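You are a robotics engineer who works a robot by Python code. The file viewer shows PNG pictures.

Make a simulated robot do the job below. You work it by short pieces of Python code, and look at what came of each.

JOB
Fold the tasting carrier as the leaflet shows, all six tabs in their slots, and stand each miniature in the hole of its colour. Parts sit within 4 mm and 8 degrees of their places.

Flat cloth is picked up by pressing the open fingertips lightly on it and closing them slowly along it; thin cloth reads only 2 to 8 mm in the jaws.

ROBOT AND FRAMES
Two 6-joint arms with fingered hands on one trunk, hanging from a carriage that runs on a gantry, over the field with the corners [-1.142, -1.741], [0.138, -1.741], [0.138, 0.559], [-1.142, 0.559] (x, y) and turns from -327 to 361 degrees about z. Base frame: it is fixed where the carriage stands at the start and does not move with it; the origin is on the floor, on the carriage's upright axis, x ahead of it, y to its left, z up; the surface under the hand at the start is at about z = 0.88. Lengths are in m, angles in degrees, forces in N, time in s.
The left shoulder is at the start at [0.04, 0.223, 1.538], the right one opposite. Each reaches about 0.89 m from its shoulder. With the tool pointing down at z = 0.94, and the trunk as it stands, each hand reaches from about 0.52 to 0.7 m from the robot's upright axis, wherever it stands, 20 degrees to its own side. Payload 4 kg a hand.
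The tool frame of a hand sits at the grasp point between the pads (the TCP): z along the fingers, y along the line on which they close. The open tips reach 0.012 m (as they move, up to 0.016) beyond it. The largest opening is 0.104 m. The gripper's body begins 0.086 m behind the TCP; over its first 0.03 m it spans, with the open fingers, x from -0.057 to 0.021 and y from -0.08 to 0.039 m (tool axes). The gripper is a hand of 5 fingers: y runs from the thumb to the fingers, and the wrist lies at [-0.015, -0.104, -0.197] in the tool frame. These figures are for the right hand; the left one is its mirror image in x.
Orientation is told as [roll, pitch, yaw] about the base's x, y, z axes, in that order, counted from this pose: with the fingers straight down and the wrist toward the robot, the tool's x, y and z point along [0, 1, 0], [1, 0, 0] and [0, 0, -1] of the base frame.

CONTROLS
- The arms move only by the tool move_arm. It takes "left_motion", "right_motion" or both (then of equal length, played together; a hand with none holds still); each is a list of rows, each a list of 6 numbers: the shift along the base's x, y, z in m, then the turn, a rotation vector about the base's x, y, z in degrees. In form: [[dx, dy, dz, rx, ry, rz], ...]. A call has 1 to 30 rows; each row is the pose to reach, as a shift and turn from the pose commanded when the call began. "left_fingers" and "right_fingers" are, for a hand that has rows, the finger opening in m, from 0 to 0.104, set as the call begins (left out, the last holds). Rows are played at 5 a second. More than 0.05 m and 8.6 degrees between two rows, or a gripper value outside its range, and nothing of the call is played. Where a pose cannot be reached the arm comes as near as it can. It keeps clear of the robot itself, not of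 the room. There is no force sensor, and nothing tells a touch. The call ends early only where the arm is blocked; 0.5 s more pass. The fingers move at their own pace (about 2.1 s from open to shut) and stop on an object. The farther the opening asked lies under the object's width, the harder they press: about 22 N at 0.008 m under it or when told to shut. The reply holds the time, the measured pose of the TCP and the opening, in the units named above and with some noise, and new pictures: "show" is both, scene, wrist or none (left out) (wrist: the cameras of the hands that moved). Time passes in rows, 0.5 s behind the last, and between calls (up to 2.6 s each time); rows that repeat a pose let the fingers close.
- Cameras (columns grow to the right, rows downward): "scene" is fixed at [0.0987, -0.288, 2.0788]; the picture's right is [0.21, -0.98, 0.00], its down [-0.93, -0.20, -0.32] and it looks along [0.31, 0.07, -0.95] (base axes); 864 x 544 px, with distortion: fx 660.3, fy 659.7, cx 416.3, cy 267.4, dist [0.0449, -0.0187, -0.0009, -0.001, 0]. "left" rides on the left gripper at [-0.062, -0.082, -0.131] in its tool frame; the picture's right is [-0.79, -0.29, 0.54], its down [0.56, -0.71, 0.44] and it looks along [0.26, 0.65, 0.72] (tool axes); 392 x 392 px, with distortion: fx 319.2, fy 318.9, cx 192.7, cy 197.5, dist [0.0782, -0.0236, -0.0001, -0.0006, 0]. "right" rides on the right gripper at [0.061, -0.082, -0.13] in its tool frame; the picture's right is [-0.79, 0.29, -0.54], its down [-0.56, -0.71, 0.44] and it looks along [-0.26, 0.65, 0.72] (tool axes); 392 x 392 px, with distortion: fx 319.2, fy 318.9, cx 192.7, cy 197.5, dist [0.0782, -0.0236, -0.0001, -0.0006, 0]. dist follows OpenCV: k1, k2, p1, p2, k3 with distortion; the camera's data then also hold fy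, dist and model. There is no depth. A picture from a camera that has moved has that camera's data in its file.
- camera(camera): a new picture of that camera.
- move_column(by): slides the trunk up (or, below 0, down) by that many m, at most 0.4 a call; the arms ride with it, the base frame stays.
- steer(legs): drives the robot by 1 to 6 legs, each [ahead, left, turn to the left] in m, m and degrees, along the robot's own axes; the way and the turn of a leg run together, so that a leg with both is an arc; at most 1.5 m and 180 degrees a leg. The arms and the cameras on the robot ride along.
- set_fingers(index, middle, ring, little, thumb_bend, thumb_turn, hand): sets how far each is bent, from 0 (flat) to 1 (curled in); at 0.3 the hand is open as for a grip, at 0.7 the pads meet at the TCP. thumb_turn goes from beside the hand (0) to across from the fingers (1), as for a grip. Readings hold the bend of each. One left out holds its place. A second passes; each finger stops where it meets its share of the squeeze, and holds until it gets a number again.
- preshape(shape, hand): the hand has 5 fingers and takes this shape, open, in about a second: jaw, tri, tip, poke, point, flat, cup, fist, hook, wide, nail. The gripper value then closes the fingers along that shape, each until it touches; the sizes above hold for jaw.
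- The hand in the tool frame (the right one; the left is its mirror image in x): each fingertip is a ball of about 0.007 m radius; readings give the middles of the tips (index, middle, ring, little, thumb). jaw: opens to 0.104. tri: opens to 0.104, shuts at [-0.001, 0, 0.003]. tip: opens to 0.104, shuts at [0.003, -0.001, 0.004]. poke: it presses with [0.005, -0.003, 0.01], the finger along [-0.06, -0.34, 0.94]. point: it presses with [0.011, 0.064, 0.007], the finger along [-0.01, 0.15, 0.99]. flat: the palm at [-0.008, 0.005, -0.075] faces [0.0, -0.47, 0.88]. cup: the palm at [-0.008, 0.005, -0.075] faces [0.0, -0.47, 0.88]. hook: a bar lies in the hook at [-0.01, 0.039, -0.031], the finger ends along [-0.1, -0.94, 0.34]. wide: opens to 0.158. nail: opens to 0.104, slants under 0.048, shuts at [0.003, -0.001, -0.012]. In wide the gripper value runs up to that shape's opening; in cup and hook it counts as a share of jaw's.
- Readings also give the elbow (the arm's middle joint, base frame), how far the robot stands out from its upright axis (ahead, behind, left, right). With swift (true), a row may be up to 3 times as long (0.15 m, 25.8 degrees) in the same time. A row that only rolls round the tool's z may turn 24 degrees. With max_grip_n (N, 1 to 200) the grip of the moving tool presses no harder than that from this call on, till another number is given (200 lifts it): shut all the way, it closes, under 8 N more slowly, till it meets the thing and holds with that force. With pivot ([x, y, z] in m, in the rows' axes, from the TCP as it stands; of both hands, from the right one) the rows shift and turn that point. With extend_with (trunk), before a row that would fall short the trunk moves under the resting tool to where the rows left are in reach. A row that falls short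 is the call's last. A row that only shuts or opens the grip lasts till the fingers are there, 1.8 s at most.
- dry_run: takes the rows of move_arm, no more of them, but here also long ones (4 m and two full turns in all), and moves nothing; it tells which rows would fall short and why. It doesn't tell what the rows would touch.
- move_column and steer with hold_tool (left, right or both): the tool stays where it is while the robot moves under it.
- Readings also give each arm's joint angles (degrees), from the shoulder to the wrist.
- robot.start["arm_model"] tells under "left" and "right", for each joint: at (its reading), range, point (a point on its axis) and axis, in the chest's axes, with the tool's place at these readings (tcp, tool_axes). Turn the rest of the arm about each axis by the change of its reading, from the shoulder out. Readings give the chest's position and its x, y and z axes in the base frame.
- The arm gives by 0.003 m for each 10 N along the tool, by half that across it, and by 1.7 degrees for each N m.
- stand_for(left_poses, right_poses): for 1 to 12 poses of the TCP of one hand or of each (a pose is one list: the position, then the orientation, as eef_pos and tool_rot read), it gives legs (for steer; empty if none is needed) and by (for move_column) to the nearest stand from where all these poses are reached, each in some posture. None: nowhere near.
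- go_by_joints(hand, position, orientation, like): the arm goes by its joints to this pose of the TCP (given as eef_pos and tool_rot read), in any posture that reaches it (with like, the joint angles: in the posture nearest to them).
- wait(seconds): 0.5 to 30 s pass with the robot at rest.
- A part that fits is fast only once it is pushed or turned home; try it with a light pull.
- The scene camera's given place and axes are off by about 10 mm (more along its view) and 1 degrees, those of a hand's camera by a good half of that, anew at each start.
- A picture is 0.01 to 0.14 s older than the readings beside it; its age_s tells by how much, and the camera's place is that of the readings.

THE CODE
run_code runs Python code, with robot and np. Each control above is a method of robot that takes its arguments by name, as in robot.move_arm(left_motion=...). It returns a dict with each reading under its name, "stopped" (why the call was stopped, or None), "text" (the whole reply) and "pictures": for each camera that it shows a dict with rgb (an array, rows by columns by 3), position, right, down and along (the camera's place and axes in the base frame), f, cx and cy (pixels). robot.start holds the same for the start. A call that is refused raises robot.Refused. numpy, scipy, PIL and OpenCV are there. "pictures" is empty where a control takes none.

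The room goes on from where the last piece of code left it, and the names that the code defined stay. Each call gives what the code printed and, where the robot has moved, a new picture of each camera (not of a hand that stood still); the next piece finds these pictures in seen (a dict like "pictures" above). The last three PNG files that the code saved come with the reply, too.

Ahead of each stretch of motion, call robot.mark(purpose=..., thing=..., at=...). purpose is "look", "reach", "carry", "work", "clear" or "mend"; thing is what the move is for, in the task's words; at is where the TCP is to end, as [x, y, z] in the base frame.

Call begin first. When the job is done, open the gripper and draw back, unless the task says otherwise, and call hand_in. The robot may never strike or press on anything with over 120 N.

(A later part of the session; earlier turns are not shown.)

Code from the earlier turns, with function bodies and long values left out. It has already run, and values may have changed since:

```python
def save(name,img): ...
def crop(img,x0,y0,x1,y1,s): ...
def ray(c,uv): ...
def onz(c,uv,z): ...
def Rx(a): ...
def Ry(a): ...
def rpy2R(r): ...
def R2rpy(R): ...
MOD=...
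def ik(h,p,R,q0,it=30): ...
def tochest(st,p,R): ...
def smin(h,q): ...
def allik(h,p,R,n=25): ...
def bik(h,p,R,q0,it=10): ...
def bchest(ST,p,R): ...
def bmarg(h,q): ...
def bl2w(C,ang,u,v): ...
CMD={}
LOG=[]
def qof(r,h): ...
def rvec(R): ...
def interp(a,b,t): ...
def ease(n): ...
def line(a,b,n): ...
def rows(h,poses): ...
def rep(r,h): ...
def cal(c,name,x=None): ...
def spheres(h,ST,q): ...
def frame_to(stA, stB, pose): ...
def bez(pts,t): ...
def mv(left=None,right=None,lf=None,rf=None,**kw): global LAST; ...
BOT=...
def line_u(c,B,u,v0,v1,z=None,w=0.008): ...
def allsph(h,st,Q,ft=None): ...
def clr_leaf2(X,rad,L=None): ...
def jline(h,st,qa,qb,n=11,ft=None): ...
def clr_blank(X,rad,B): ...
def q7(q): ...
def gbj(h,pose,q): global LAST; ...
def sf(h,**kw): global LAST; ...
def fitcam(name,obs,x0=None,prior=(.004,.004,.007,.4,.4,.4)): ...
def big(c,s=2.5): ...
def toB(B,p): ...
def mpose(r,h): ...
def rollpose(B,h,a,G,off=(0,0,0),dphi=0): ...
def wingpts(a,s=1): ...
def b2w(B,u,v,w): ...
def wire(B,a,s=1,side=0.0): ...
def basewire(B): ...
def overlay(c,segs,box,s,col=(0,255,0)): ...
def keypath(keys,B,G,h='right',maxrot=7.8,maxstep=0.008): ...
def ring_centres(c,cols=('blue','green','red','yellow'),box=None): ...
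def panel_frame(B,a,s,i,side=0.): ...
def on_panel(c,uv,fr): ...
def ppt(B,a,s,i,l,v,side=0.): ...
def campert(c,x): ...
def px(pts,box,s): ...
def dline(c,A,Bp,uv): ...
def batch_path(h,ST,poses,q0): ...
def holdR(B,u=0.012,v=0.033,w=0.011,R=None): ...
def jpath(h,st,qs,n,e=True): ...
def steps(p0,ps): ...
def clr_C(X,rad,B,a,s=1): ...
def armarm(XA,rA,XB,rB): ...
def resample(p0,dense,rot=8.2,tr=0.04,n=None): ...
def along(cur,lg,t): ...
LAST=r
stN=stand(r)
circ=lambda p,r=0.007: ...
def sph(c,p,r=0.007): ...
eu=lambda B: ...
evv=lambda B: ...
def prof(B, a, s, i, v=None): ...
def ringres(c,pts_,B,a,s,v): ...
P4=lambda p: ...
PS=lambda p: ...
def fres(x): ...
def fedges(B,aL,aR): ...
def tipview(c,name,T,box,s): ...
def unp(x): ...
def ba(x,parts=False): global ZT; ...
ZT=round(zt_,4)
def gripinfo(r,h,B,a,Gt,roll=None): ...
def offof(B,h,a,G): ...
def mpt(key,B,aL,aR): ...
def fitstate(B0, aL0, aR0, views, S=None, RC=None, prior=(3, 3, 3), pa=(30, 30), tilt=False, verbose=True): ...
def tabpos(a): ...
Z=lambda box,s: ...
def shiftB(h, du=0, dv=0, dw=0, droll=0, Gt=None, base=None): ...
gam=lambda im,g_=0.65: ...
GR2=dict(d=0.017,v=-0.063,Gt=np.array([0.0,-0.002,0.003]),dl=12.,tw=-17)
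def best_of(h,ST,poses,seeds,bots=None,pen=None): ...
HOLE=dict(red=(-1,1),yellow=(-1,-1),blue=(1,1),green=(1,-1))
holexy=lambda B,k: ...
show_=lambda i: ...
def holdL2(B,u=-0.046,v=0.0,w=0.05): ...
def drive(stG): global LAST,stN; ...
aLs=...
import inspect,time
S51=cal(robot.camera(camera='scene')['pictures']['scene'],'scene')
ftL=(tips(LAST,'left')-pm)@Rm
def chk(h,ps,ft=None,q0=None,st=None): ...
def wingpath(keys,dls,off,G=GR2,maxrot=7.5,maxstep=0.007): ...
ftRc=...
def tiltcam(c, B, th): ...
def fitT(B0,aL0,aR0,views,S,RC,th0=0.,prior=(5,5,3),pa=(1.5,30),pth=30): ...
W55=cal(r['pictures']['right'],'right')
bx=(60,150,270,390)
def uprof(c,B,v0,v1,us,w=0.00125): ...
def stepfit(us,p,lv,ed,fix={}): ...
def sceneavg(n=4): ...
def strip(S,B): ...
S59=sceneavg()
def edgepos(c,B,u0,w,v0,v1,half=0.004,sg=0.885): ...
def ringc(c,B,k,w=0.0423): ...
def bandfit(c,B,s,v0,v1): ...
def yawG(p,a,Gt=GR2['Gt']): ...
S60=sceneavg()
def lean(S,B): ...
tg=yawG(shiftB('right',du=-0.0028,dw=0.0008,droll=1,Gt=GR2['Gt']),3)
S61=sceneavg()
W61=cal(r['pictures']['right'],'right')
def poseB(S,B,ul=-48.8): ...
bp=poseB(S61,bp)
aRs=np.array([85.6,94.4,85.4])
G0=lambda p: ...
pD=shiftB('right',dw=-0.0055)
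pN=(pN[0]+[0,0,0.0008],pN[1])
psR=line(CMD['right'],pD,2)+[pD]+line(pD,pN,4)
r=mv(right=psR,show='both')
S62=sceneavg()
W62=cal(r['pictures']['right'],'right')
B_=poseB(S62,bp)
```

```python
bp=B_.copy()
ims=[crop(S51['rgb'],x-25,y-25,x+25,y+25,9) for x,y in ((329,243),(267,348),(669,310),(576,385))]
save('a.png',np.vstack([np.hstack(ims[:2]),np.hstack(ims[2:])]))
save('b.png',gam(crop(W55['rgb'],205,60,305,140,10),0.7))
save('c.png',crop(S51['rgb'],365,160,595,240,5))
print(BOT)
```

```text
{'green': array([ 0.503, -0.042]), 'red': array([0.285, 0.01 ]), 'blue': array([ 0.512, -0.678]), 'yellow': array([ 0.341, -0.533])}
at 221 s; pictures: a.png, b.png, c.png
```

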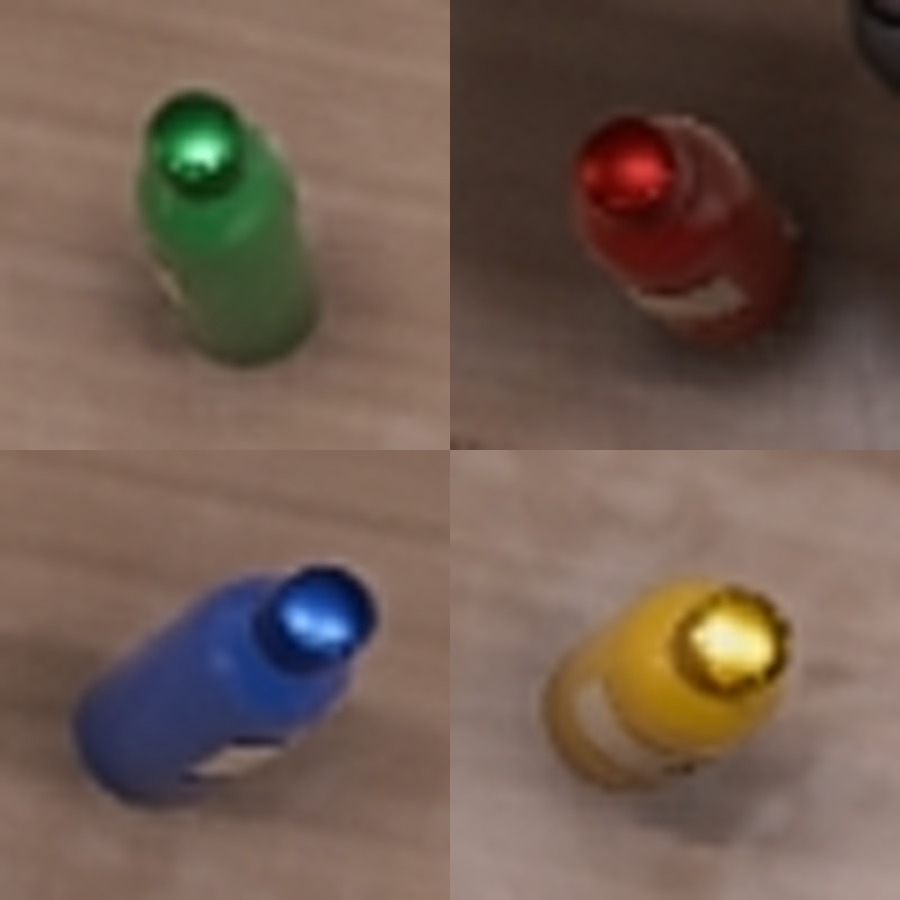

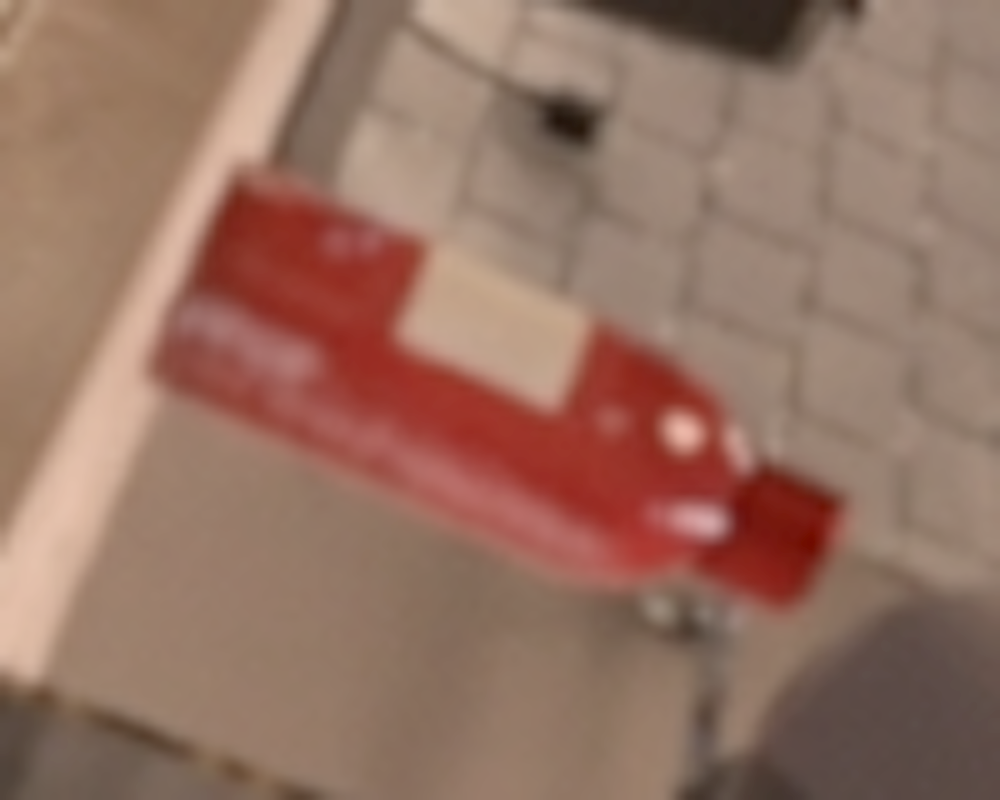

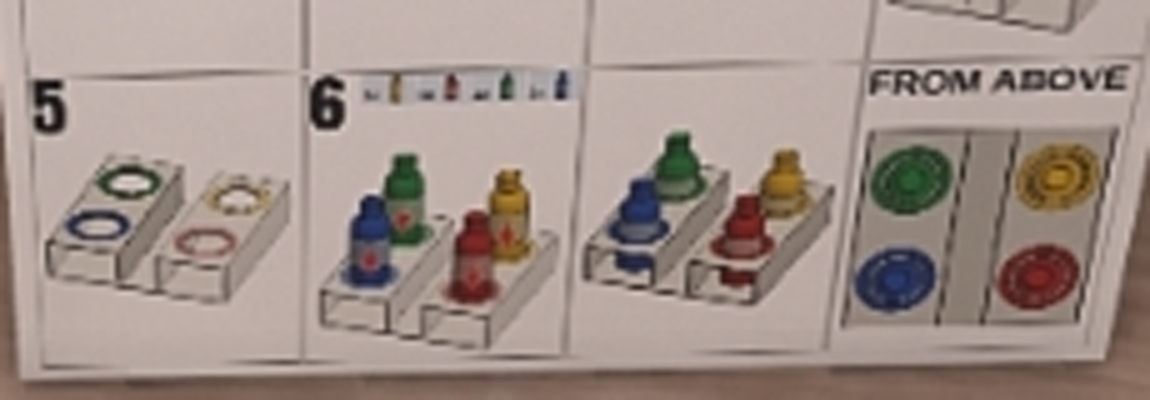

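```python
def sil(c,xy,pts):
    C=np.array(c['position']); n=np.r_[xy-C[:2],0]; n/=np.linalg.norm(n); t=np.cross([0,0,1],n); d=ray(c,np.array(pts)); P=C+d*(((np.r_[xy,0]-C)@n)/(d@n))[:,None]
    return np.c_[(P-np.r_[xy,0])@t,P[:,2]-ZT]*1000
zb_=Z((205,60,305,140),10)
pts=zb_((238,168),(150,378),(420,238),(380,480),(600,322),(540,570),(690,372),(610,588),(760,462),(690,567),(850,497),(785,612),(440,250),(590,318))
cap={'green':(329-25,243-25,194,140),'red':(267-25,348-25,626-450,163),'blue':(669-25,310-25,324,616-450),'yellow':(576-25,385-25,735-450,640-450)}
bot={'green':(250,298),'red':(730-450,270),'blue':(148,730-450),'yellow':(618-450,712-450)}
for Hc in (0.090,0.095,0.10):
    print(Hc,{k:onz(S51,px([v[2:]],v[:2],9),ZT+Hc)[0,:2].round(4) for k,v in cap.items()})
print({k:onz(S51,px([bot[k]],v[:2],9),ZT)[0,:2].round(4) for k,v in cap.items()})
xy=onz(S51,px([cap['red'][2:]],cap['red'][:2],9),ZT+0.095)[0,:2]
print(sil(W55,xy,pts).round(1))
```

```text
0.09 {'green': array([ 0.501, -0.043]), 'red': array([0.286, 0.012]), 'blue': array([ 0.509, -0.679]), 'yellow': array([ 0.338, -0.532])}
0.095 {'green': array([ 0.499, -0.044]), 'red': array([0.285, 0.01 ]), 'blue': array([ 0.507, -0.677]), 'yellow': array([ 0.336, -0.531])}
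0.1 {'green': array([ 0.497, -0.045]), 'red': array([0.284, 0.009]), 'blue': array([ 0.505, -0.675]), 'yellow': array([ 0.335, -0.53 ])}
{'green': array([ 0.501, -0.044]), 'red': array([0.284, 0.009]), 'blue': array([ 0.509, -0.677]), 'yellow': array([ 0.337, -0.531])}
[[ 15.    0.6]
 [-14.1   1.2]
 [ 16.7  27.1]
 [-13.6  36.3]
 [ 16.6  54.3]
 [-15.5  62.1]
 [ 15.6  68.4]
 [-13.8  72. ]
 [  9.   82.6]
 [ -7.   80.7]
 [  9.7  95.8]
 [ -7.2  95.4]
 [ 16.4  30.3]
 [ 16.5  52.8]]
at 221 s; pictures: none, as the robot has not moved
```

```python
BOT={'green':np.array([0.500,-0.0435]),'red':np.array([0.285,0.010]),'blue':np.array([0.508,-0.6775]),'yellow':np.array([0.337,-0.5315])}
for h in ('left','right'): print(h,[(j['range']) for j in robot.start['arm_model'][h]['joints']] if 'joints' in robot.start['arm_model'][h] else robot.start['arm_model'][h].keys())
```

```text
left dict_keys(['at', 'range', 'point', 'axis', 'slides', 'tcp', 'tool_axes'])
right dict_keys(['at', 'range', 'point', 'axis', 'slides', 'tcp', 'tool_axes'])
at 221 s; pictures: none, as the robot has not moved
```

```python
print(MOD['right']['rng'],MOD['left']['rng'])
BF=np.array([0.340,-0.282,-88.8])
hxy=lambda B,k:bl2w(B,B[2],HOLE[k][0]*0.0478,HOLE[k][1]*0.0384)
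print({k:hxy(BF,k).round(3) for k in HOLE})
top=lambda xy,z,yaw,pitch=0,roll=0:(np.r_[xy,z],rpy2R([0,0,yaw])@Rx(pitch)@Ry(roll))
ZG=ZT+0.063
for h,k,xy in (('right','blue',BOT['blue']),('right','yellow',BOT['yellow']),('right','hb',hxy(BF,'blue')),('right','hy',hxy(BF,'yellow'))):
    for yaw in (-60,-40,-20,0,20,40,60,80):
        s=allik(h,*tochest(stN,*top(xy,ZG,yaw)),n=12)
        print(k,yaw,[list(q.round().astype(int).tolist()) for q in s])
```

```text
[[ -66.  170.]
 [ -19.  147.]
 [   2.  144.]
 [-164.  164.]
 [-115.  115.]
 [-172.  172.]] [[ -66.  170.]
 [ -19.  147.]
 [   2.  144.]
 [-164.  164.]
 [-115.  115.]
 [-172.  172.]]
{'red': array([ 0.377, -0.233]), 'yellow': array([ 0.301, -0.235]), 'blue': array([ 0.379, -0.329]), 'green': array([ 0.303, -0.331])}
blue -60 [[37, 17, 36, -21, -53, 65]]
blue -40 [[31, 20, 45, -6, -48, 40]]
blue -20 [[30, 24, 49, 14, -45, 10]]
blue 0 [[37, 34, 22, -120, 38, 129], [34, 27, 44, 36, -47, -23]]
blue 20 []
blue 40 []
blue 60 []
blue 80 []
yellow -60 [[-1, 4, 94, -30, -76, 66]]
yellow -40 [[-5, 8, 99, -19, -67, 49]]
yellow -20 [[-9, 14, 103, -4, -61, 30], [-8, 37, 100, -164, 58, -145]]
yellow 0 [[-10, 21, 104, 15, -57, 9]]
yellow 20 [[-9, 28, 103, 36, -56, -13], [-8, 41, 85, -121, 45, 151]]
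yellow 40 [[-5, 33, 99, 54, -62, -37], [-3, 40, 77, -106, 54, 120]]
yellow 60 [[1, 34, 92, 66, -73, -60]]
yellow 80 [[9, 32, 84, 68, -88, -80], [12, 36, 59, -107, 83, 78]]
hb -60 [[7, -12, 96, 135, 84, -120]]
hb -40 []
hb -20 []
hb 0 [[1, -16, 96, -17, -59, 1]]
hb 20 [[2, 11, 93, -158, 60, 161]]
hb 40 [[5, -4, 98, 19, -73, -39], [6, 13, 86, -142, 63, 136]]
hb 60 [[10, 0, 93, 31, -82, -56]]
hb 80 [[16, 2, 86, 38, -92, -73], [17, 14, 68, -130, 82, 94]]
hy -60 []
hy -40 []
hy -20 []
hy 0 []
hy 20 []
hy 40 [[-7, -1, 101, -157, 66, 138]]
hy 60 [[-2, -19, 105, 13, -83, -60], [-2, 2, 95, -146, 74, 119]]
hy 80 [[4, 3, 87, -141, 84, 101], [3, -15, 100, 21, -94, -74]]
at 221 s; pictures: none, as the robot has not moved
```

```python
def standsearch(h,locs,ST,yaws,seed,mmin=14,smn=0.045):
    tab=[]
    for xy in locs:
        QQ=[];OK=[]
        for yw_ in yaws:
            sg=1 if h=='right' else -1
            sd=np.tile(seed,(len(ST),1)).astype(float)
            rel=(yw_-ST[:,3])*sg; sd[:,5]=sg*np.clip(-rel*1.1,-100,100); sd[:,3]=sg*np.clip(rel*0.6,-60,60)
            q,ok,Jw,_=bik(h,*bchest(ST,*top(xy,ZG,yw_)),sd,18); s_=np.linalg.svd(Jw,compute_uv=False)[:,-1]
            q2,ok2,Jw2,_=bik(h,*bchest(ST,*top(xy,ZG+0.075,yw_)),q,8); s2=np.linalg.svd(Jw2,compute_uv=False)[:,-1]
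            good_=ok&ok2&(np.minimum(bmarg(h,q),bmarg(h,q2))>mmin)&(np.minimum(q[:,1],q2[:,1])>-4)&(np.minimum(s_,s2)>smn)&(q[:,4]<0)
            X,rad=spheres(h,ST,q); good_&=(clr_leaf2(X,rad)>0.05)
            QQ.append(q);OK.append(good_)
        tab.append((np.stack(QQ,1),np.stack(OK,1)))
    cost=np.where(tab[0][1],0,1e6); back=[]
    for (Qa,_),(Qb,Ob) in zip(tab[:-1],tab[1:]):
        D=np.linalg.norm(Qa[:,:,None]-Qb[:,None],axis=-1)+cost[:,:,None]; back.append(D.argmin(1)); cost=np.where(Ob,D.min(1),1e6)
    idx=[cost.argmin(1)]
    for b_ in back[::-1]: idx.append(b_[np.arange(len(ST)),idx[-1]])
    idx=np.array(idx[::-1]).T
    return cost.min(1),idx,tab
yaws=np.arange(-80,81,10)
STs=np.array([(x,y,1.4656,a) for x in np.arange(-0.32,-0.05,0.04) for y in np.arange(-0.56,-0.12,0.04) for a in (-24,-16,-8,2.75,12,22)])
t0=time.time()
locsR=[BOT['blue'],hxy(BF,'blue'),BOT['yellow'],hxy(BF,'yellow')]
cR_,iR_,tabR=standsearch('right',locsR,STs,yaws,[15,15,75,0,-60,0])
print(time.time()-t0)
dS=np.hypot(STs[:,0]-stN[0],STs[:,1]-stN[1])
for i in np.argsort(cR_+300*dS+1.0*np.abs(STs[:,3]-2.75))[:12]:
    print(STs[i].round(2),round(cR_[i]),yaws[iR_[i]],[tabR[j][0][i,iR_[i,j]].round().astype(int).tolist() for j in range(4)])
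```

```text
8.272053956985474
[-0.16 -0.16  1.47 12.  ] 214 [-20  40  30  70] [[30, 32, 40, 22, -40, 11], [4, 10, 97, 27, -68, -29], [-15, 44, 99, 53, -46, -17], [1, -2, 103, 29, -84, -56]]
[-0.12 -0.12  1.47 12.  ] 220 [-10  70  80  80] [[22, 40, 46, 42, -41, -7], [3, 22, 97, 53, -78, -56], [-5, 52, 82, 90, -73, -84], [-4, 6, 109, 39, -88, -62]]
[-0.2  -0.24  1.47 22.  ] 205 [ 0 60 60 80] [[19, 41, 51, 41, -41, -4], [8, 15, 92, 38, -70, -40], [-14, 50, 95, 76, -50, -46], [6, 0, 98, 31, -83, -56]]
[-0.24 -0.28  1.47 22.  ] 191 [-10  40  40  80] [[31, 33, 39, 22, -40, 10], [14, 6, 85, 18, -63, -21], [-7, 38, 96, 49, -51, -19], [15, -3, 86, 28, -81, -57]]
[-0.2  -0.2   1.47 22.  ] 218 [-10  70  80  80] [[22, 41, 44, 37, -39, 4], [8, 23, 89, 51, -73, -51], [-6, 52, 81, 90, -66, -76], [4, 7, 100, 38, -83, -55]]
[-0.16 -0.16  1.47 22.  ] 242 [-50 -30 -50  40] [[15, 39, 49, 6, -51, 63], [-3, 1, 97, -29, -71, 56], [-21, 33, 103, -7, -75, 87], [-13, 1, 114, 12, -66, -19]]
[-0.16 -0.2   1.47 22.  ] 243 [-50 -20 -30  60] [[14, 37, 56, 2, -56, 66], [-2, -3, 97, -29, -67, 46], [-24, 31, 106, -7, -65, 72], [-7, 0, 111, 23, -74, -38]]
[-0.16 -0.12  1.47 22.  ] 242 [-50 -40 -70  10] [[20, 41, 39, 9, -45, 57], [-3, 6, 96, -27, -76, 66], [-17, 35, 98, -3, -85, 102], [-17, -3, 113, -10, -60, 12]]
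[-0.16 -0.24  1.47 22.  ] 247 [-20  10 -10  80] [[6, 40, 67, 18, -46, 38], [-3, -1, 101, -9, -62, 13], [-25, 30, 109, -1, -56, 52], [0, -2, 105, 29, -84, -56]]
[-0.08 -0.12  1.47 12.  ] 277 [-40 -10 -40  70] [[10, 38, 62, 11, -49, 48], [-12, -2, 108, -16, -62, 24], [-27, 31, 108, -8, -64, 73], [-13, 3, 118, 33, -83, -55]]
[-0.12 -0.16  1.47 22.  ] 282 [-60 -40 -60  70] [[6, 41, 61, 5, -61, 78], [-7, -3, 100, -36, -76, 65], [-25, 30, 107, -10, -82, 96], [-14, 9, 117, 34, -76, -44]]
[-0.12 -0.2   1.47 22.  ] 277 [-30   0 -40  70] [[-4, 44, 72, 16, -47, 55], [-11, 0, 107, -15, -62, 25], [-28, 27, 110, -13, -71, 81], [-11, 0, 115, 27, -79, -47]]
at 221 s; pictures: none, as the robot has not moved
```

```python
STs=np.array([(x,y,1.4656,a) for x in np.arange(-0.32,-0.05,0.04) for y in np.arange(-0.56,-0.02,0.04) for a in (-32,-24,-16,-8,2.75,12,22)])
cR_,iR_,tabR=standsearch('right',locsR,STs,yaws,[15,15,75,0,-60,0])
locsL=[BOT['red'],hxy(BF,'red'),BOT['green'],hxy(BF,'green')]
cL_,iL_,tabL=standsearch('left',locsL,STs,yaws,[15,15,75,0,-60,0])
print('right')
for i in np.argsort(cR_)[:8]: print(STs[i].round(2),round(cR_[i]),yaws[iR_[i]],[tabR[j][0][i,iR_[i,j]].round().astype(int).tolist() for j in range(4)])
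print('left')
for i in np.argsort(cL_)[:8]: print(STs[i].round(2),round(cL_[i]),yaws[iL_[i]],[tabL[j][0][i,iL_[i,j]].round().astype(int).tolist() for j in range(4)])
print('both',np.sort(cR_+cL_)[:3])
dist=lambda A,B:300*np.hypot(A[...,0]-B[...,0],A[...,1]-B[...,1])+1.2*np.abs(A[...,3]-B[...,3])
for nm,T_ in (('R first',cR_[:,None]+cL_[None]+dist(STs[:,None],STs[None])+dist(STs,np.array(stN))[:,None]),('L first',cR_[:,None]+cL_[None]+dist(STs[:,None],STs[None])+dist(STs,np.array(stN))[None])):
    print(nm)
    for f_ in np.argsort(T_.ravel())[:6]:
        i,j=np.unravel_index(f_,T_.shape); print(round(T_[i,j]),STs[i].round(2),round(cR_[i]),yaws[iR_[i]],STs[j].round(2),round(cL_[j]),yaws[iL_[j]])
```

```text
right
[-0.24 -0.28  1.47 22.  ] 191 [-10  40  40  80] [[31, 33, 39, 22, -40, 10], [14, 6, 85, 18, -63, -21], [-7, 38, 96, 49, -51, -19], [15, -3, 86, 28, -81, -57]]
[-0.2  -0.24  1.47 22.  ] 205 [ 0 60 60 80] [[19, 41, 51, 41, -41, -4], [8, 15, 92, 38, -70, -40], [-14, 50, 95, 76, -50, -46], [6, 0, 98, 31, -83, -56]]
[-0.16 -0.16  1.47 12.  ] 214 [-20  40  30  70] [[30, 32, 40, 22, -40, 11], [4, 10, 97, 27, -68, -29], [-15, 44, 99, 53, -46, -17], [1, -2, 103, 29, -84, -56]]
[-0.2  -0.2   1.47 22.  ] 218 [-10  70  80  80] [[22, 41, 44, 37, -39, 4], [8, 23, 89, 51, -73, -51], [-6, 52, 81, 90, -66, -76], [4, 7, 100, 38, -83, -55]]
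[-0.12 -0.12  1.47 12.  ] 220 [-10  70  80  80] [[22, 40, 46, 42, -41, -7], [3, 22, 97, 53, -78, -56], [-5, 52, 82, 90, -73, -84], [-4, 6, 109, 39, -88, -62]]
[-0.08 -0.08  1.47  2.75] 223 [-20  40  30  60] [[32, 32, 40, 29, -41, -3], [-2, 13, 104, 34, -71, -35], [-16, 49, 98, 65, -46, -30], [-9, -2, 114, 29, -84, -55]]
[-0.16 -0.16  1.47 22.  ] 242 [-50 -30 -50  40] [[15, 39, 49, 6, -51, 63], [-3, 1, 97, -29, -71, 56], [-21, 33, 103, -7, -75, 87], [-13, 1, 114, 12, -66, -19]]
[-0.16 -0.12  1.47 22.  ] 242 [-50 -40 -70  10] [[20, 41, 39, 9, -45, 57], [-3, 6, 96, -27, -76, 66], [-17, 35, 98, -3, -85, 102], [-17, -3, 113, -10, -60, 12]]
left
[ -0.28  -0.16   1.47 -32.  ] 161 [-80 -70 -40 -80] [[-11, 47, 95, 76, -58, -54], [26, 10, 68, 35, -67, -46], [34, 27, 45, 43, -51, -35], [25, -3, 71, 25, -71, -50]]
[ -0.28  -0.2    1.47 -32.  ] 169 [  0 -20 -10 -60] [[-22, 33, 105, 2, -54, 52], [16, 4, 78, -4, -57, 13], [25, 26, 55, 17, -47, 10], [16, -3, 82, 15, -66, -30]]
[ -0.28  -0.24   1.47 -32.  ] 176 [ 20 -10   0 -50] [[-22, 33, 104, -4, -63, 71], [12, 6, 81, -9, -59, 25], [23, 28, 55, 12, -47, 22], [11, -1, 88, 11, -64, -20]]
[ -0.28  -0.28   1.47 -32.  ] 179 [ 40   0  10 -30] [[-21, 35, 101, -5, -74, 88], [10, 9, 82, -12, -61, 36], [22, 30, 53, 8, -47, 34], [6, -1, 92, -3, -61, 2]]
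[ -0.2   -0.36   1.47 -16.  ] 183 [-80 -70 -30 -80] [[-7, 52, 85, 89, -69, -79], [15, 14, 84, 44, -78, -56], [30, 28, 53, 46, -55, -38], [10, -1, 94, 31, -86, -61]]
[ -0.24  -0.2    1.47 -32.  ] 184 [  0 -30 -20 -80] [[-29, 32, 111, -2, -54, 55], [9, 4, 87, 2, -60, 2], [16, 29, 69, 26, -50, 2], [15, -2, 86, 25, -76, -49]]
[ -0.28  -0.28   1.47 -24.  ] 185 [-20 -30 -10 -60] [[-19, 43, 100, 31, -42, 16], [17, 7, 78, 12, -59, -9], [36, 24, 40, 23, -43, -6], [16, -2, 83, 20, -69, -38]]
[ -0.28  -0.32   1.47 -32.  ] 185 [ 60  20  30 -10] [[-18, 37, 97, -1, -84, 102], [10, 10, 80, -21, -68, 56], [25, 30, 47, -3, -51, 56], [3, -1, 93, -16, -62, 25]]
both [1000161.102 1000169.328 1000176.313]
R first
488 [-0.16 -0.16  1.47 12.  ] 214 [-20  40  30  70] [ -0.28  -0.16   1.47 -32.  ] 161 [-80 -70 -40 -80]
499 [-0.16 -0.16  1.47 12.  ] 214 [-20  40  30  70] [ -0.28  -0.2    1.47 -32.  ] 169 [  0 -20 -10 -60]
502 [-0.16 -0.16  1.47 12.  ] 214 [-20  40  30  70] [ -0.24  -0.2    1.47 -32.  ] 184 [  0 -30 -20 -80]
504 [-0.24 -0.28  1.47 22.  ] 191 [-10  40  40  80] [ -0.24  -0.28   1.47 -24.  ] 185 [ 10 -20 -10 -70]
509 [-0.12 -0.12  1.47 12.  ] 220 [-10  70  80  80] [ -0.28  -0.16   1.47 -32.  ] 161 [-80 -70 -40 -80]
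510 [-0.16 -0.16  1.47 12.  ] 214 [-20  40  30  70] [ -0.24  -0.28   1.47 -24.  ] 185 [ 10 -20 -10 -70]
L first
513 [-0.24 -0.28  1.47 22.  ] 191 [-10  40  40  80] [ -0.24  -0.28   1.47 -24.  ] 185 [ 10 -20 -10 -70]
532 [-0.24 -0.28  1.47 22.  ] 191 [-10  40  40  80] [ -0.2   -0.36   1.47 -16.  ] 183 [-80 -70 -30 -80]
534 [-0.24 -0.28  1.47 22.  ] 191 [-10  40  40  80] [ -0.24  -0.28   1.47 -32.  ] 186 [ 50  10  10 -40]
534 [-0.24 -0.28  1.47 22.  ] 191 [-10  40  40  80] [ -0.28  -0.28   1.47 -24.  ] 185 [-20 -30 -10 -60]
536 [-0.24 -0.28  1.47 22.  ] 191 [-10  40  40  80] [ -0.24  -0.32   1.47 -24.  ] 188 [ 30 -10   0 -50]
539 [-0.24 -0.28  1.47 22.  ] 191 [-10  40  40  80] [ -0.24  -0.24   1.47 -32.  ] 187 [ 30 -10   0 -60]
at 221 s; pictures: none, as the robot has not moved
```

```python
def standsearch2(h,locs,ST,yaws,q_now,mmin=14,smn=0.045):
    tab=[]; sg=1 if h=='right' else -1
    for xy in locs:
        QQ=[];OK=[]
        for yw_ in yaws:
            sd=np.tile([10,20,70,-125,65,110],(len(ST),1)).astype(float); rel=(yw_-ST[:,3])*sg; sd[:,5]=np.clip(165-rel,30,160)
            q,ok,Jw,_=bik(h,*bchest(ST,*top(xy,ZG,yw_)),sd,18); s_=np.linalg.svd(Jw,compute_uv=False)[:,-1]
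            q2,ok2,Jw2,_=bik(h,*bchest(ST,*top(xy,ZG+0.075,yw_)),q,8); s2=np.linalg.svd(Jw2,compute_uv=False)[:,-1]
            good_=ok&ok2&(np.minimum(bmarg(h,q),bmarg(h,q2))>mmin)&(np.minimum(q[:,1],q2[:,1])>-4)&(np.minimum(s_,s2)>smn)&(q[:,4]>0)
            X,rad=spheres(h,ST,q); good_&=(clr_leaf2(X,rad)>0.05)
            QQ.append(q);OK.append(good_)
        tab.append((np.stack(QQ,1),np.stack(OK,1)))
    cost=np.where(tab[0][1],np.linalg.norm(tab[0][0]-q_now,axis=-1),1e6); back=[]
    for (Qa,_),(Qb,Ob) in zip(tab[:-1],tab[1:]):
        D=np.linalg.norm(Qa[:,:,None]-Qb[:,None],axis=-1)+cost[:,:,None]; back.append(D.argmin(1)); cost=np.where(Ob,D.min(1),1e6)
    idx=[cost.argmin(1)]
    for b_ in back[::-1]: idx.append(b_[np.arange(len(ST)),idx[-1]])
    return cost.min(1),np.array(idx[::-1]).T,tab
STs=np.array([(x,y,1.4656,a) for x in (-0.24,-0.2,-0.16,-0.116,-0.08) for y in np.arange(-0.489,-0.02,0.04) for a in (-24,-16,-8,2.75,12,22)])
ywR=np.arange(-10,121,10); ywL=-ywR
res2={}
for nm,h,locs,yw in (('Rby','right',locsR,ywR),('Ryb','right',locsR[2:]+locsR[:2],ywR),('Lrg','left',locsL,ywL),('Lgr','left',locsL[2:]+locsL[:2],ywL)):
    c_,i_,tb=standsearch2(h,locs,STs,yw,qof(LAST,h)); res2[nm]=(c_,i_,tb,yw); print(nm,(c_<1e5).sum())
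    for i in np.argsort(c_+dist(STs,np.array(stN)))[:5]: print(STs[i].round(2),round(c_[i]),yw[i_[i]],[tb[j][0][i,i_[i,j]].round().astype(int).tolist() for j in range(4)])
print('common',[(a,b,np.min(res2[a][0]+res2[b][0]).round()) for a in ('Rby','Ryb') for b in ('Lrg','Lgr')])
```

```text
Rby 26
[-0.08 -0.21  1.47 12.  ] 330 [ 30 100 110 100] [[16, 45, 36, -93, 52, 103], [10, 19, 76, -124, 89, 86], [0, 42, 68, -102, 91, 62], [0, 6, 92, -137, 90, 93]]
[-0.12 -0.21  1.47 12.  ] 335 [ 20  90 100 100] [[23, 43, 31, -100, 47, 112], [13, 19, 72, -124, 83, 92], [5, 41, 63, -102, 87, 68], [6, 6, 85, -137, 90, 92]]
[-0.08 -0.17  1.47  2.75] 348 [10 80 80 90] [[29, 37, 31, -112, 45, 120], [11, 15, 77, -129, 83, 96], [4, 39, 67, -102, 80, 80], [1, 3, 91, -141, 90, 93]]
[-0.12 -0.25  1.47 12.  ] 325 [ 30  90 100 100] [[23, 41, 33, -102, 52, 106], [14, 14, 73, -129, 83, 94], [5, 38, 68, -105, 87, 73], [7, 1, 84, -142, 90, 92]]
[-0.08 -0.25  1.47 12.  ] 323 [ 50 100 110  90] [[24, 42, 30, -97, 64, 85], [11, 14, 77, -130, 89, 88], [1, 39, 73, -106, 91, 67], [-2, 0, 94, -144, 85, 101]]
Ryb 26
[-0.12 -0.17  1.47 12.  ] 340 [100 100   0  60] [[5, 44, 57, -99, 88, 62], [4, 12, 86, -131, 89, 91], [20, 45, 34, -109, 38, 137], [2, 26, 83, -123, 64, 121]]
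[-0.12 -0.17  1.47 22.  ] 332 [120 110  10  70] [[-6, 53, 58, -90, 89, 47], [-1, 23, 88, -120, 87, 89], [2, 54, 35, -78, 37, 119], [-8, 38, 84, -107, 58, 115]]
[-0.12 -0.21  1.47 12.  ] 336 [100 100  10  70] [[5, 41, 63, -102, 87, 68], [6, 6, 85, -137, 90, 92], [18, 43, 39, -107, 42, 130], [6, 20, 81, -126, 71, 112]]
[-0.08 -0.17  1.47 12.  ] 337 [110 100  10  70] [[0, 46, 63, -99, 91, 57], [-2, 12, 92, -131, 89, 92], [11, 48, 40, -96, 41, 125], [-1, 27, 86, -119, 68, 112]]
[-0.08 -0.17  1.47  2.75] 350 [90 90  0 50] [[8, 37, 63, -106, 87, 71], [1, 3, 91, -141, 90, 93], [25, 38, 39, -120, 42, 139], [2, 15, 89, -136, 67, 127]]
Lrg 59
[ -0.16  -0.17   1.47 -24.  ] 214 [-120 -100  -70 -110] [[-4, 39, 78, -104, 88, 72], [22, 10, 62, -133, 80, 94], [25, 30, 45, -115, 65, 99], [20, -3, 66, -146, 84, 92]]
[ -0.2   -0.17   1.47 -24.  ] 202 [-120 -100  -60 -100] [[4, 37, 69, -108, 91, 68], [30, 11, 49, -133, 78, 89], [32, 28, 35, -117, 58, 104], [24, -1, 61, -144, 77, 98]]
[ -0.16  -0.25   1.47 -16.  ] 212 [-120 -100  -60 -110] [[5, 38, 69, -109, 96, 61], [24, 10, 59, -133, 84, 86], [31, 28, 37, -117, 63, 98], [19, -2, 68, -145, 89, 86]]
[ -0.24  -0.13   1.47 -24.  ] 191 [-120  -80  -40  -90] [[15, 31, 61, -115, 94, 67], [34, 8, 44, -137, 63, 106], [37, 23, 33, -130, 46, 127], [32, -3, 48, -147, 66, 105]]
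[ -0.2   -0.25   1.47 -16.  ] 208 [-110  -90  -40  -90] [[10, 37, 62, -109, 92, 66], [28, 11, 52, -133, 77, 92], [33, 26, 35, -124, 51, 117], [19, -1, 67, -145, 78, 101]]
Lgr 59
[ -0.16  -0.17   1.47 -24.  ] 229 [ -80 -120 -120 -100] [[30, 29, 37, -115, 70, 87], [24, -3, 60, -146, 88, 83], [-4, 39, 78, -104, 88, 72], [22, 10, 62, -133, 80, 94]]
[ -0.16  -0.25   1.47 -16.  ] 229 [ -70 -110 -120 -110] [[37, 27, 28, -117, 67, 85], [19, -2, 68, -145, 89, 86], [5, 38, 69, -109, 96, 61], [28, 10, 53, -135, 89, 77]]
[ -0.16  -0.21   1.47 -24.  ] 239 [ -80 -110 -120 -100] [[30, 32, 34, -112, 71, 83], [17, 1, 70, -142, 86, 91], [-6, 43, 76, -99, 86, 67], [19, 15, 64, -129, 81, 93]]
[ -0.2   -0.17   1.47 -24.  ] 233 [ -60 -110 -120 -100] [[32, 28, 35, -117, 58, 104], [28, -1, 55, -144, 81, 89], [4, 37, 69, -108, 91, 68], [30, 11, 49, -133, 78, 89]]
[ -0.12  -0.21   1.47 -24.  ] 251 [ -90 -110 -120 -100] [[22, 33, 45, -110, 77, 81], [10, -1, 80, -144, 88, 93], [-16, 46, 84, -96, 81, 70], [12, 14, 75, -129, 82, 97]]
common [('Rby', 'Lrg', np.float64(1000191.0)), ('Rby', 'Lgr', np.float64(1000229.0)), ('Ryb', 'Lrg', np.float64(1000191.0)), ('Ryb', 'Lgr', np.float64(1000229.0))]
at 221 s; pictures: none, as the robot has not moved
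```

```python
BF=np.array([0.355,-0.278,-88.8])
def opts(h,st,xy,yaws_):
    sg=1 if h=='right' else -1
    for yw_ in yaws_:
        sd=np.array([10,20,70,-125,65,np.clip(165-(yw_-st[3])*sg,30,160)],float)
        q,ok=ik(h,*tochest(st,*top(xy,ZG,yw_)),sd,40); q2,ok2=ik(h,*tochest(st,*top(xy,ZG+0.075,yw_)),q,40)
        if ok and ok2:
            X,rad=allsph(h,st,np.array([q,q2])); print('  ',yw_,q.round(),q2.round(),'smin',round(smin(h,q),3),round(smin(h,q2),3),'leaf',clr_leaf2(X,rad).min().round(3))
for k,xy,yy in (('blue',BOT['blue'],(-20,-10,0,10)),('hb',hxy(BF,'blue'),(50,60,70,80,90)),('yellow',BOT['yellow'],(50,60,70,80,90)),('hy',hxy(BF,'yellow'),(60,70,80,90,100))):
    print(k); opts('right',stN,xy,yy)
for stB in ((-0.2,-0.19,1.4656,-22),(-0.17,-0.22,1.4656,-20)):
    print('STAND',stB)
    for k,xy,yy in (('red',BOT['red'],(-120,-110,-100)),('hr',hxy(BF,'red'),(-110,-100,-90,-80)),('green',BOT['green'],(-80,-70,-60,-50)),('hg',hxy(BF,'green'),(-110,-100,-90,-80))):
        print(k); opts('left',stB,xy,yy)
```

```text
blue
   -10 [  33.   34.   31. -132.   37.  151.] [  29.   40.   50. -137.   51.  165.] smin 0.044 0.072 leaf 0.178
   0 [  37.   34.   21. -120.   38.  128.] [  31.   40.   44. -127.   51.  148.] smin 0.034 0.067 leaf 0.17
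hb
   50 [  11.   13.   79. -137.   67.  124.] [  12.   16.   90. -138.   77.  133.] smin 0.108 0.12 leaf 0.135
   60 [  13.   13.   74. -133.   71.  113.] [  15.   16.   86. -133.   81.  122.] smin 0.111 0.124 leaf 0.134
   70 [  16.   13.   69. -131.   76.  103.] [  18.   15.   81. -131.   86.  112.] smin 0.111 0.127 leaf 0.135
   80 [  20.   13.   65. -131.   82.   93.] [  21.   15.   77. -130.   91.  102.] smin 0.107 0.124 leaf 0.138
   90 [  23.   12.   59. -132.   87.   83.] [  24.   14.   72. -130.   96.   93.] smin 0.101 0.119 leaf 0.143
yellow
   50 [   0.   39.   72. -103.   61.  108.] [  -1.   48.   84. -100.   63.  119.] smin 0.096 0.096 leaf 0.226
   60 [   4.   38.   68. -103.   68.   97.] [  2.  46.  80. -99.  71. 108.] smin 0.098 0.096 leaf 0.225
   70 [   8.   37.   63. -104.   75.   87.] [   7.   44.   75. -100.   79.   98.] smin 0.095 0.096 leaf 0.226
   80 [  12.   36.   59. -107.   83.   78.] [  11.   42.   71. -102.   87.   88.] smin 0.091 0.095 leaf 0.23
   90 [  16.   35.   55. -111.   89.   68.] [  15.   40.   67. -105.   95.   79.] smin 0.086 0.094 leaf 0.235
hy
   60 [   1.    1.   92. -147.   73.  119.] [   3.    2.  104. -148.   85.  127.] smin 0.117 0.117 leaf 0.18
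   70 [   4.    2.   88. -144.   78.  110.] [   6.    2.  100. -144.   90.  118.] smin 0.122 0.123 leaf 0.182
   80 [   7.    2.   84. -142.   83.  101.] [   9.    3.   96. -141.   94.  109.] smin 0.126 0.129 leaf 0.185
   90 [  10.    2.   80. -141.   89.   92.] [  12.    2.   92. -140.   99.  101.] smin 0.128 0.134 leaf 0.19
   100 [  13.    1.   76. -142.   94.   84.] [  15.    2.   88. -140.  104.   92.] smin 0.126 0.138 leaf 0.197
STAND (-0.2, -0.19, 1.4656, -22)
red
   -120 [   6.   37.   67. -109.   93.   65.] [   5.   43.   79. -102.   97.   76.] smin 0.098 0.095 leaf 0.242
   -110 [   3.   38.   70. -104.   86.   74.] [  1.  45.  82. -98.  89.  84.] smin 0.099 0.093 leaf 0.232
   -100 [  -1.   40.   73. -101.   78.   82.] [ -3.  48.  85. -95.  80.  92.] smin 0.101 0.089 leaf 0.223
hr
   -110 [  38.   11.   35. -134.   81.   75.] [  36.   12.   52. -133.   93.   85.] smin 0.059 0.089 leaf 0.144
   -100 [  33.   11.   43. -132.   78.   85.] [  32.   13.   59. -132.   88.   95.] smin 0.074 0.099 leaf 0.152
   -90 [  29.   12.   50. -132.   73.   96.] [  29.   13.   65. -133.   84.  106.] smin 0.086 0.107 leaf 0.148
   -80 [  25.   12.   57. -134.   69.  106.] [  26.   14.   70. -135.   79.  116.] smin 0.094 0.113 leaf 0.139
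green
   -70 [  42.   27.   18. -117.   62.   85.] [  36.   31.   42. -119.   73.  101.] smin 0.032 0.07 leaf 0.015
   -60 [  35.   28.   31. -117.   58.  100.] [  31.   32.   49. -120.   68.  114.] smin 0.054 0.081 leaf 0.018
   -50 [  30.   28.   40. -120.   54.  114.] [  28.   32.   56. -123.   63.  127.] smin 0.065 0.088 leaf 0.022
hg
   -110 [  30.   -0.   51. -143.   82.   86.] [  29.   -0.   66. -143.   93.   95.] smin 0.087 0.109 leaf 0.221
   -100 [  26.   -0.   58. -143.   78.   96.] [  26.    0.   71. -144.   89.  104.] smin 0.097 0.117 leaf 0.232
   -90 [  22.   -0.   64. -145.   73.  105.] [  23.   -0.   77. -146.   85.  113.] smin 0.104 0.122 leaf 0.231
   -80 [  19.   -1.   69. -148.   69.  115.] [  20.   -1.   81. -150.   81.  123.] smin 0.108 0.123 leaf 0.222
STAND (-0.17, -0.22, 1.4656, -20)
red
   -120 [   2.   39.   71. -106.   92.   64.] [  0.  46.  82. -98.  95.  75.] smin 0.098 0.091 leaf 0.242
   -110 [  -2.   41.   73. -101.   85.   72.] [ -4.  49.  85. -94.  86.  82.] smin 0.099 0.086 leaf 0.232
   -100 [ -6.  42.  76. -98.  77.  81.] [ -9.  52.  88. -90.  77.  90.] smin 0.099 0.081 leaf 0.223
hr
   -110 [  31.   11.   48. -133.   86.   77.] [  30.   13.   62. -132.   96.   87.] smin 0.082 0.104 leaf 0.144
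   -100 [  27.   12.   54. -132.   81.   87.] [  27.   14.   67. -131.   91.   97.] smin 0.092 0.112 leaf 0.152
   -90 [  23.   12.   60. -132.   76.   97.] [  24.   14.   73. -131.   86.  107.] smin 0.1 0.118 leaf 0.148
   -80 [  20.   13.   65. -133.   72.  107.] [  21.   15.   78. -133.   81.  117.] smin 0.104 0.121 leaf 0.139
green
   -80 [  41.   28.   19. -117.   70.   76.] [  35.   32.   42. -117.   80.   91.] smin 0.034 0.071 leaf 0.013
   -70 [  33.   29.   32. -115.   66.   89.] [  30.   33.   50. -116.   75.  103.] smin 0.055 0.082 leaf 0.015
   -60 [  28.   29.   41. -116.   61.  102.] [  26.   34.   56. -117.   69.  115.] smin 0.069 0.089 leaf 0.018
   -50 [  24.   30.   48. -119.   56.  116.] [  23.   34.   62. -120.   64.  128.] smin 0.075 0.093 leaf 0.022
hg
   -110 [  23.   -0.   62. -143.   86.   87.] [  24.   -0.   75. -143.   97.   95.] smin 0.104 0.123 leaf 0.22
   -100 [  19.   -0.   67. -143.   81.   96.] [  20.   -0.   80. -144.   92.  104.] smin 0.111 0.127 leaf 0.232
   -90 [  16.   -0.   72. -145.   77.  105.] [  17.   -0.   85. -146.   88.  113.] smin 0.115 0.128 leaf 0.231
   -80 [  13.   -1.   77. -148.   72.  115.] [  15.   -1.   89. -149.   84.  122.] smin 0.116 0.126 leaf 0.222
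at 221 s; pictures: none, as the robot has not moved
```

```python
stB=(-0.17,-0.22,1.4656,-20.)
parkL=frame_to(stB,stN,top(BOT['red'],ZG+0.08,-108)); print(parkL[0].round(3),R2rpy(parkL[1]))
p0=CMD['left']; n=15
psL=[(bez([p0[0],p0[0]+[0,0,0.16],p0[0]+[-0.03,0.10,0.13],parkL[0]],t),interp(p0,parkL,max(0,(t-0.12)/0.88))[1]) for t in ease(n)]
pP=(CMD['right'][0]+[0.056,0,0.0],CMD['right'][1])
psR=[CMD['right']]*3+line(CMD['right'],pP,8)+[pP]*(n-11)
print(steps(p0,psL),np.array([p[0] for p in psL]).round(3))
Ql,XL,rL=chk('left',psL,ftL); Qr,XR,rR=chk('right',psR,ftRc)
print((clr_C(XL,rL,bp,aLs,-1)*1000).round(0),(armarm(XL,rL,XR,rR)*1000).round(0)); print(Ql.round(0)[::2]); print(Qr[-1].round(0))
print(robot.dry_run(left_motion=rows('left',psL),right_motion=rows('right',psR))['text'][:400])
```

```text
[0.215 0.219 1.023] [  0.      0.    -85.249]
(np.float64(0.048), np.float64(2.4)) [[ 0.296 -0.176  0.929]
 [ 0.295 -0.174  0.949]
 [ 0.294 -0.17   0.97 ]
 [ 0.292 -0.162  0.99 ]
 [ 0.289 -0.149  1.008]
 [ 0.284 -0.13   1.022]
 [ 0.278 -0.105  1.031]
 [ 0.271 -0.073  1.036]
 [ 0.263 -0.035  1.038]
 [ 0.254  0.008  1.037]
 [ 0.245  0.054  1.035]
 [ 0.236  0.1    1.031]
 [ 0.228  0.145  1.028]
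 [ 0.221  0.185  1.026]
 [ 0.215  0.219  1.023]]
left ok True q end [ -5.  50.  86. -92.  85.  85.] room [ 20.  40.  61.  83.  78.  64.  48.  35.  37.  61.  42.  45.  73. 107. 129.] leaf 209.0
right ok True q end [-18.   4.  73. -71.  48. -25.] room [9. 9. 9. 9. 9. 9. 9. 9. 9. 9. 9. 9. 9. 9. 9.] leaf 250.0
[  8.  28.  48.  67.  83.  96. 109. 125. 148. 178. 215. 255. 295. 332. 364.] [ 50.  55.  62.  70.  82.  99. 116. 141. 170. 206. 247. 290. 332. 371. 403.]
[[  21.   -7.   53. -137.   93.   74.]
 [  19.   -7.   64. -137.   99.   80.]
 [  16.   -6.   77. -137.  104.   88.]
 [  13.   -1.   87. -133.  107.   94.]
 [   9.   10.   94. -125.  105.   98.]
 [   5.   25.   95. -113.   99.   98.]
 [  -0.   40.   92. -102.   91.   92.]
 [  -5.   50.   86.  -92.   85.   85.]]
[-18.   4.  73. -71.  48. -25.]
every row is in reach
left fingertips at the last pose, as now bent (base frame): [[0.21, 0.162, 1.021], [0.231, 0.161, 1.021], [0.252, 0.165, 1.023], [0.276, 0.171, 1.042], [0.211, 0.281, 1.023]]
right fingertips at the last pose, as now bent (base frame): [[0.291, -0.29, 0.899], [0.295, -0.291, 0.915], [0.298, -0.293, 0.931], [0.29, -0.293, 0.951], [0.293, -0.302, 0.906]]
at 221 s; pictures: scene
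```

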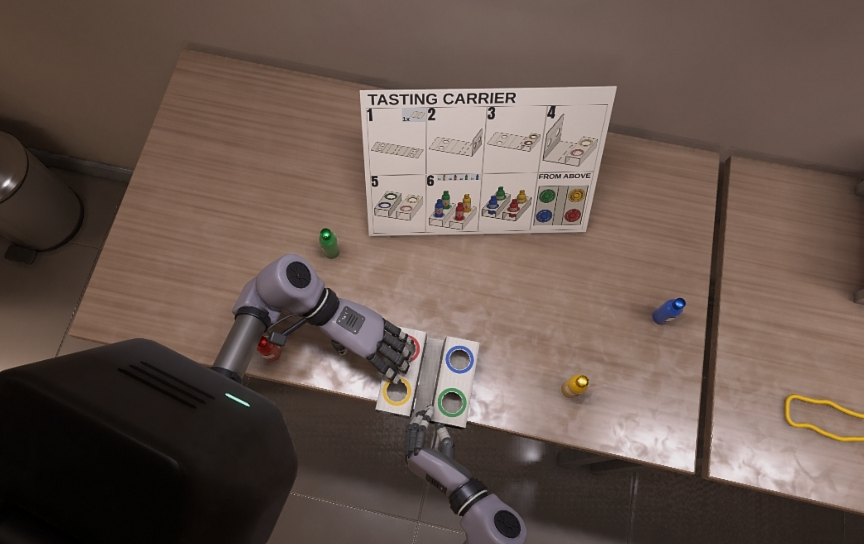

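```python
robot.mark(purpose='carry',thing='folded carrier, back from the table edge',at=[float(x) for x in pP[0]])
r=mv(left=psL,right=psR,show='both'); rep(r,'right'); rep(r,'left')
S63=sceneavg(); W63=cal(r['pictures']['right'],'right')
B_=poseB(S63,bp+[0.056,0,0]); B_=poseB(S63,B_); print(B_.round(4)); lean(S63,B_); print(ringc(S63,B_,'red'))
save('b.png',crop(S63['rgb'],375,295,505,415,8))
save('c.png',gam(crop(W63['rgb'],*bx,5)))
```

```text
t 225.6 right [0.2898, -0.2951, 0.9056] [-73.3, 0.1, 100.7] err [-1.   0.2 -1.7 -0.1 -0.3  0.1] open 0.0 q [-18.5, 4.3, 0.0, 73.5, -70.7, 47.9, -25.0] tipz [0.899 0.914 0.93  0.95  0.904]
t 225.6 left [0.2175, 0.2207, 1.0255] [0.0, 0.3, -85.4] err [ 2.4  1.9  2.1  0.3  0.  -0.2] open 0.0988 q [-4.6, 50.3, 0.0, 86.0, -92.5, 85.0, 84.7] tipz [1.022 1.021 1.024 1.044 1.025]
[  0.353  -0.268 -80.376]
 band L [15.49 18.71  1.02] [15.57 18.66  0.88] R [15.32 19.8   0.98] [15.12 19.99  0.86]
 rings {'yellow': array([-48.8 , -38.4 ,  21.88]), 'green': array([ 48.52, -38.3 ,  22.  ]), 'blue': array([48.64, 38.25, 22.  ])} dist 97.32
[-48.69  38.11  21.99]
at 226 s; pictures: scene, right, left, b.png, c.png
```

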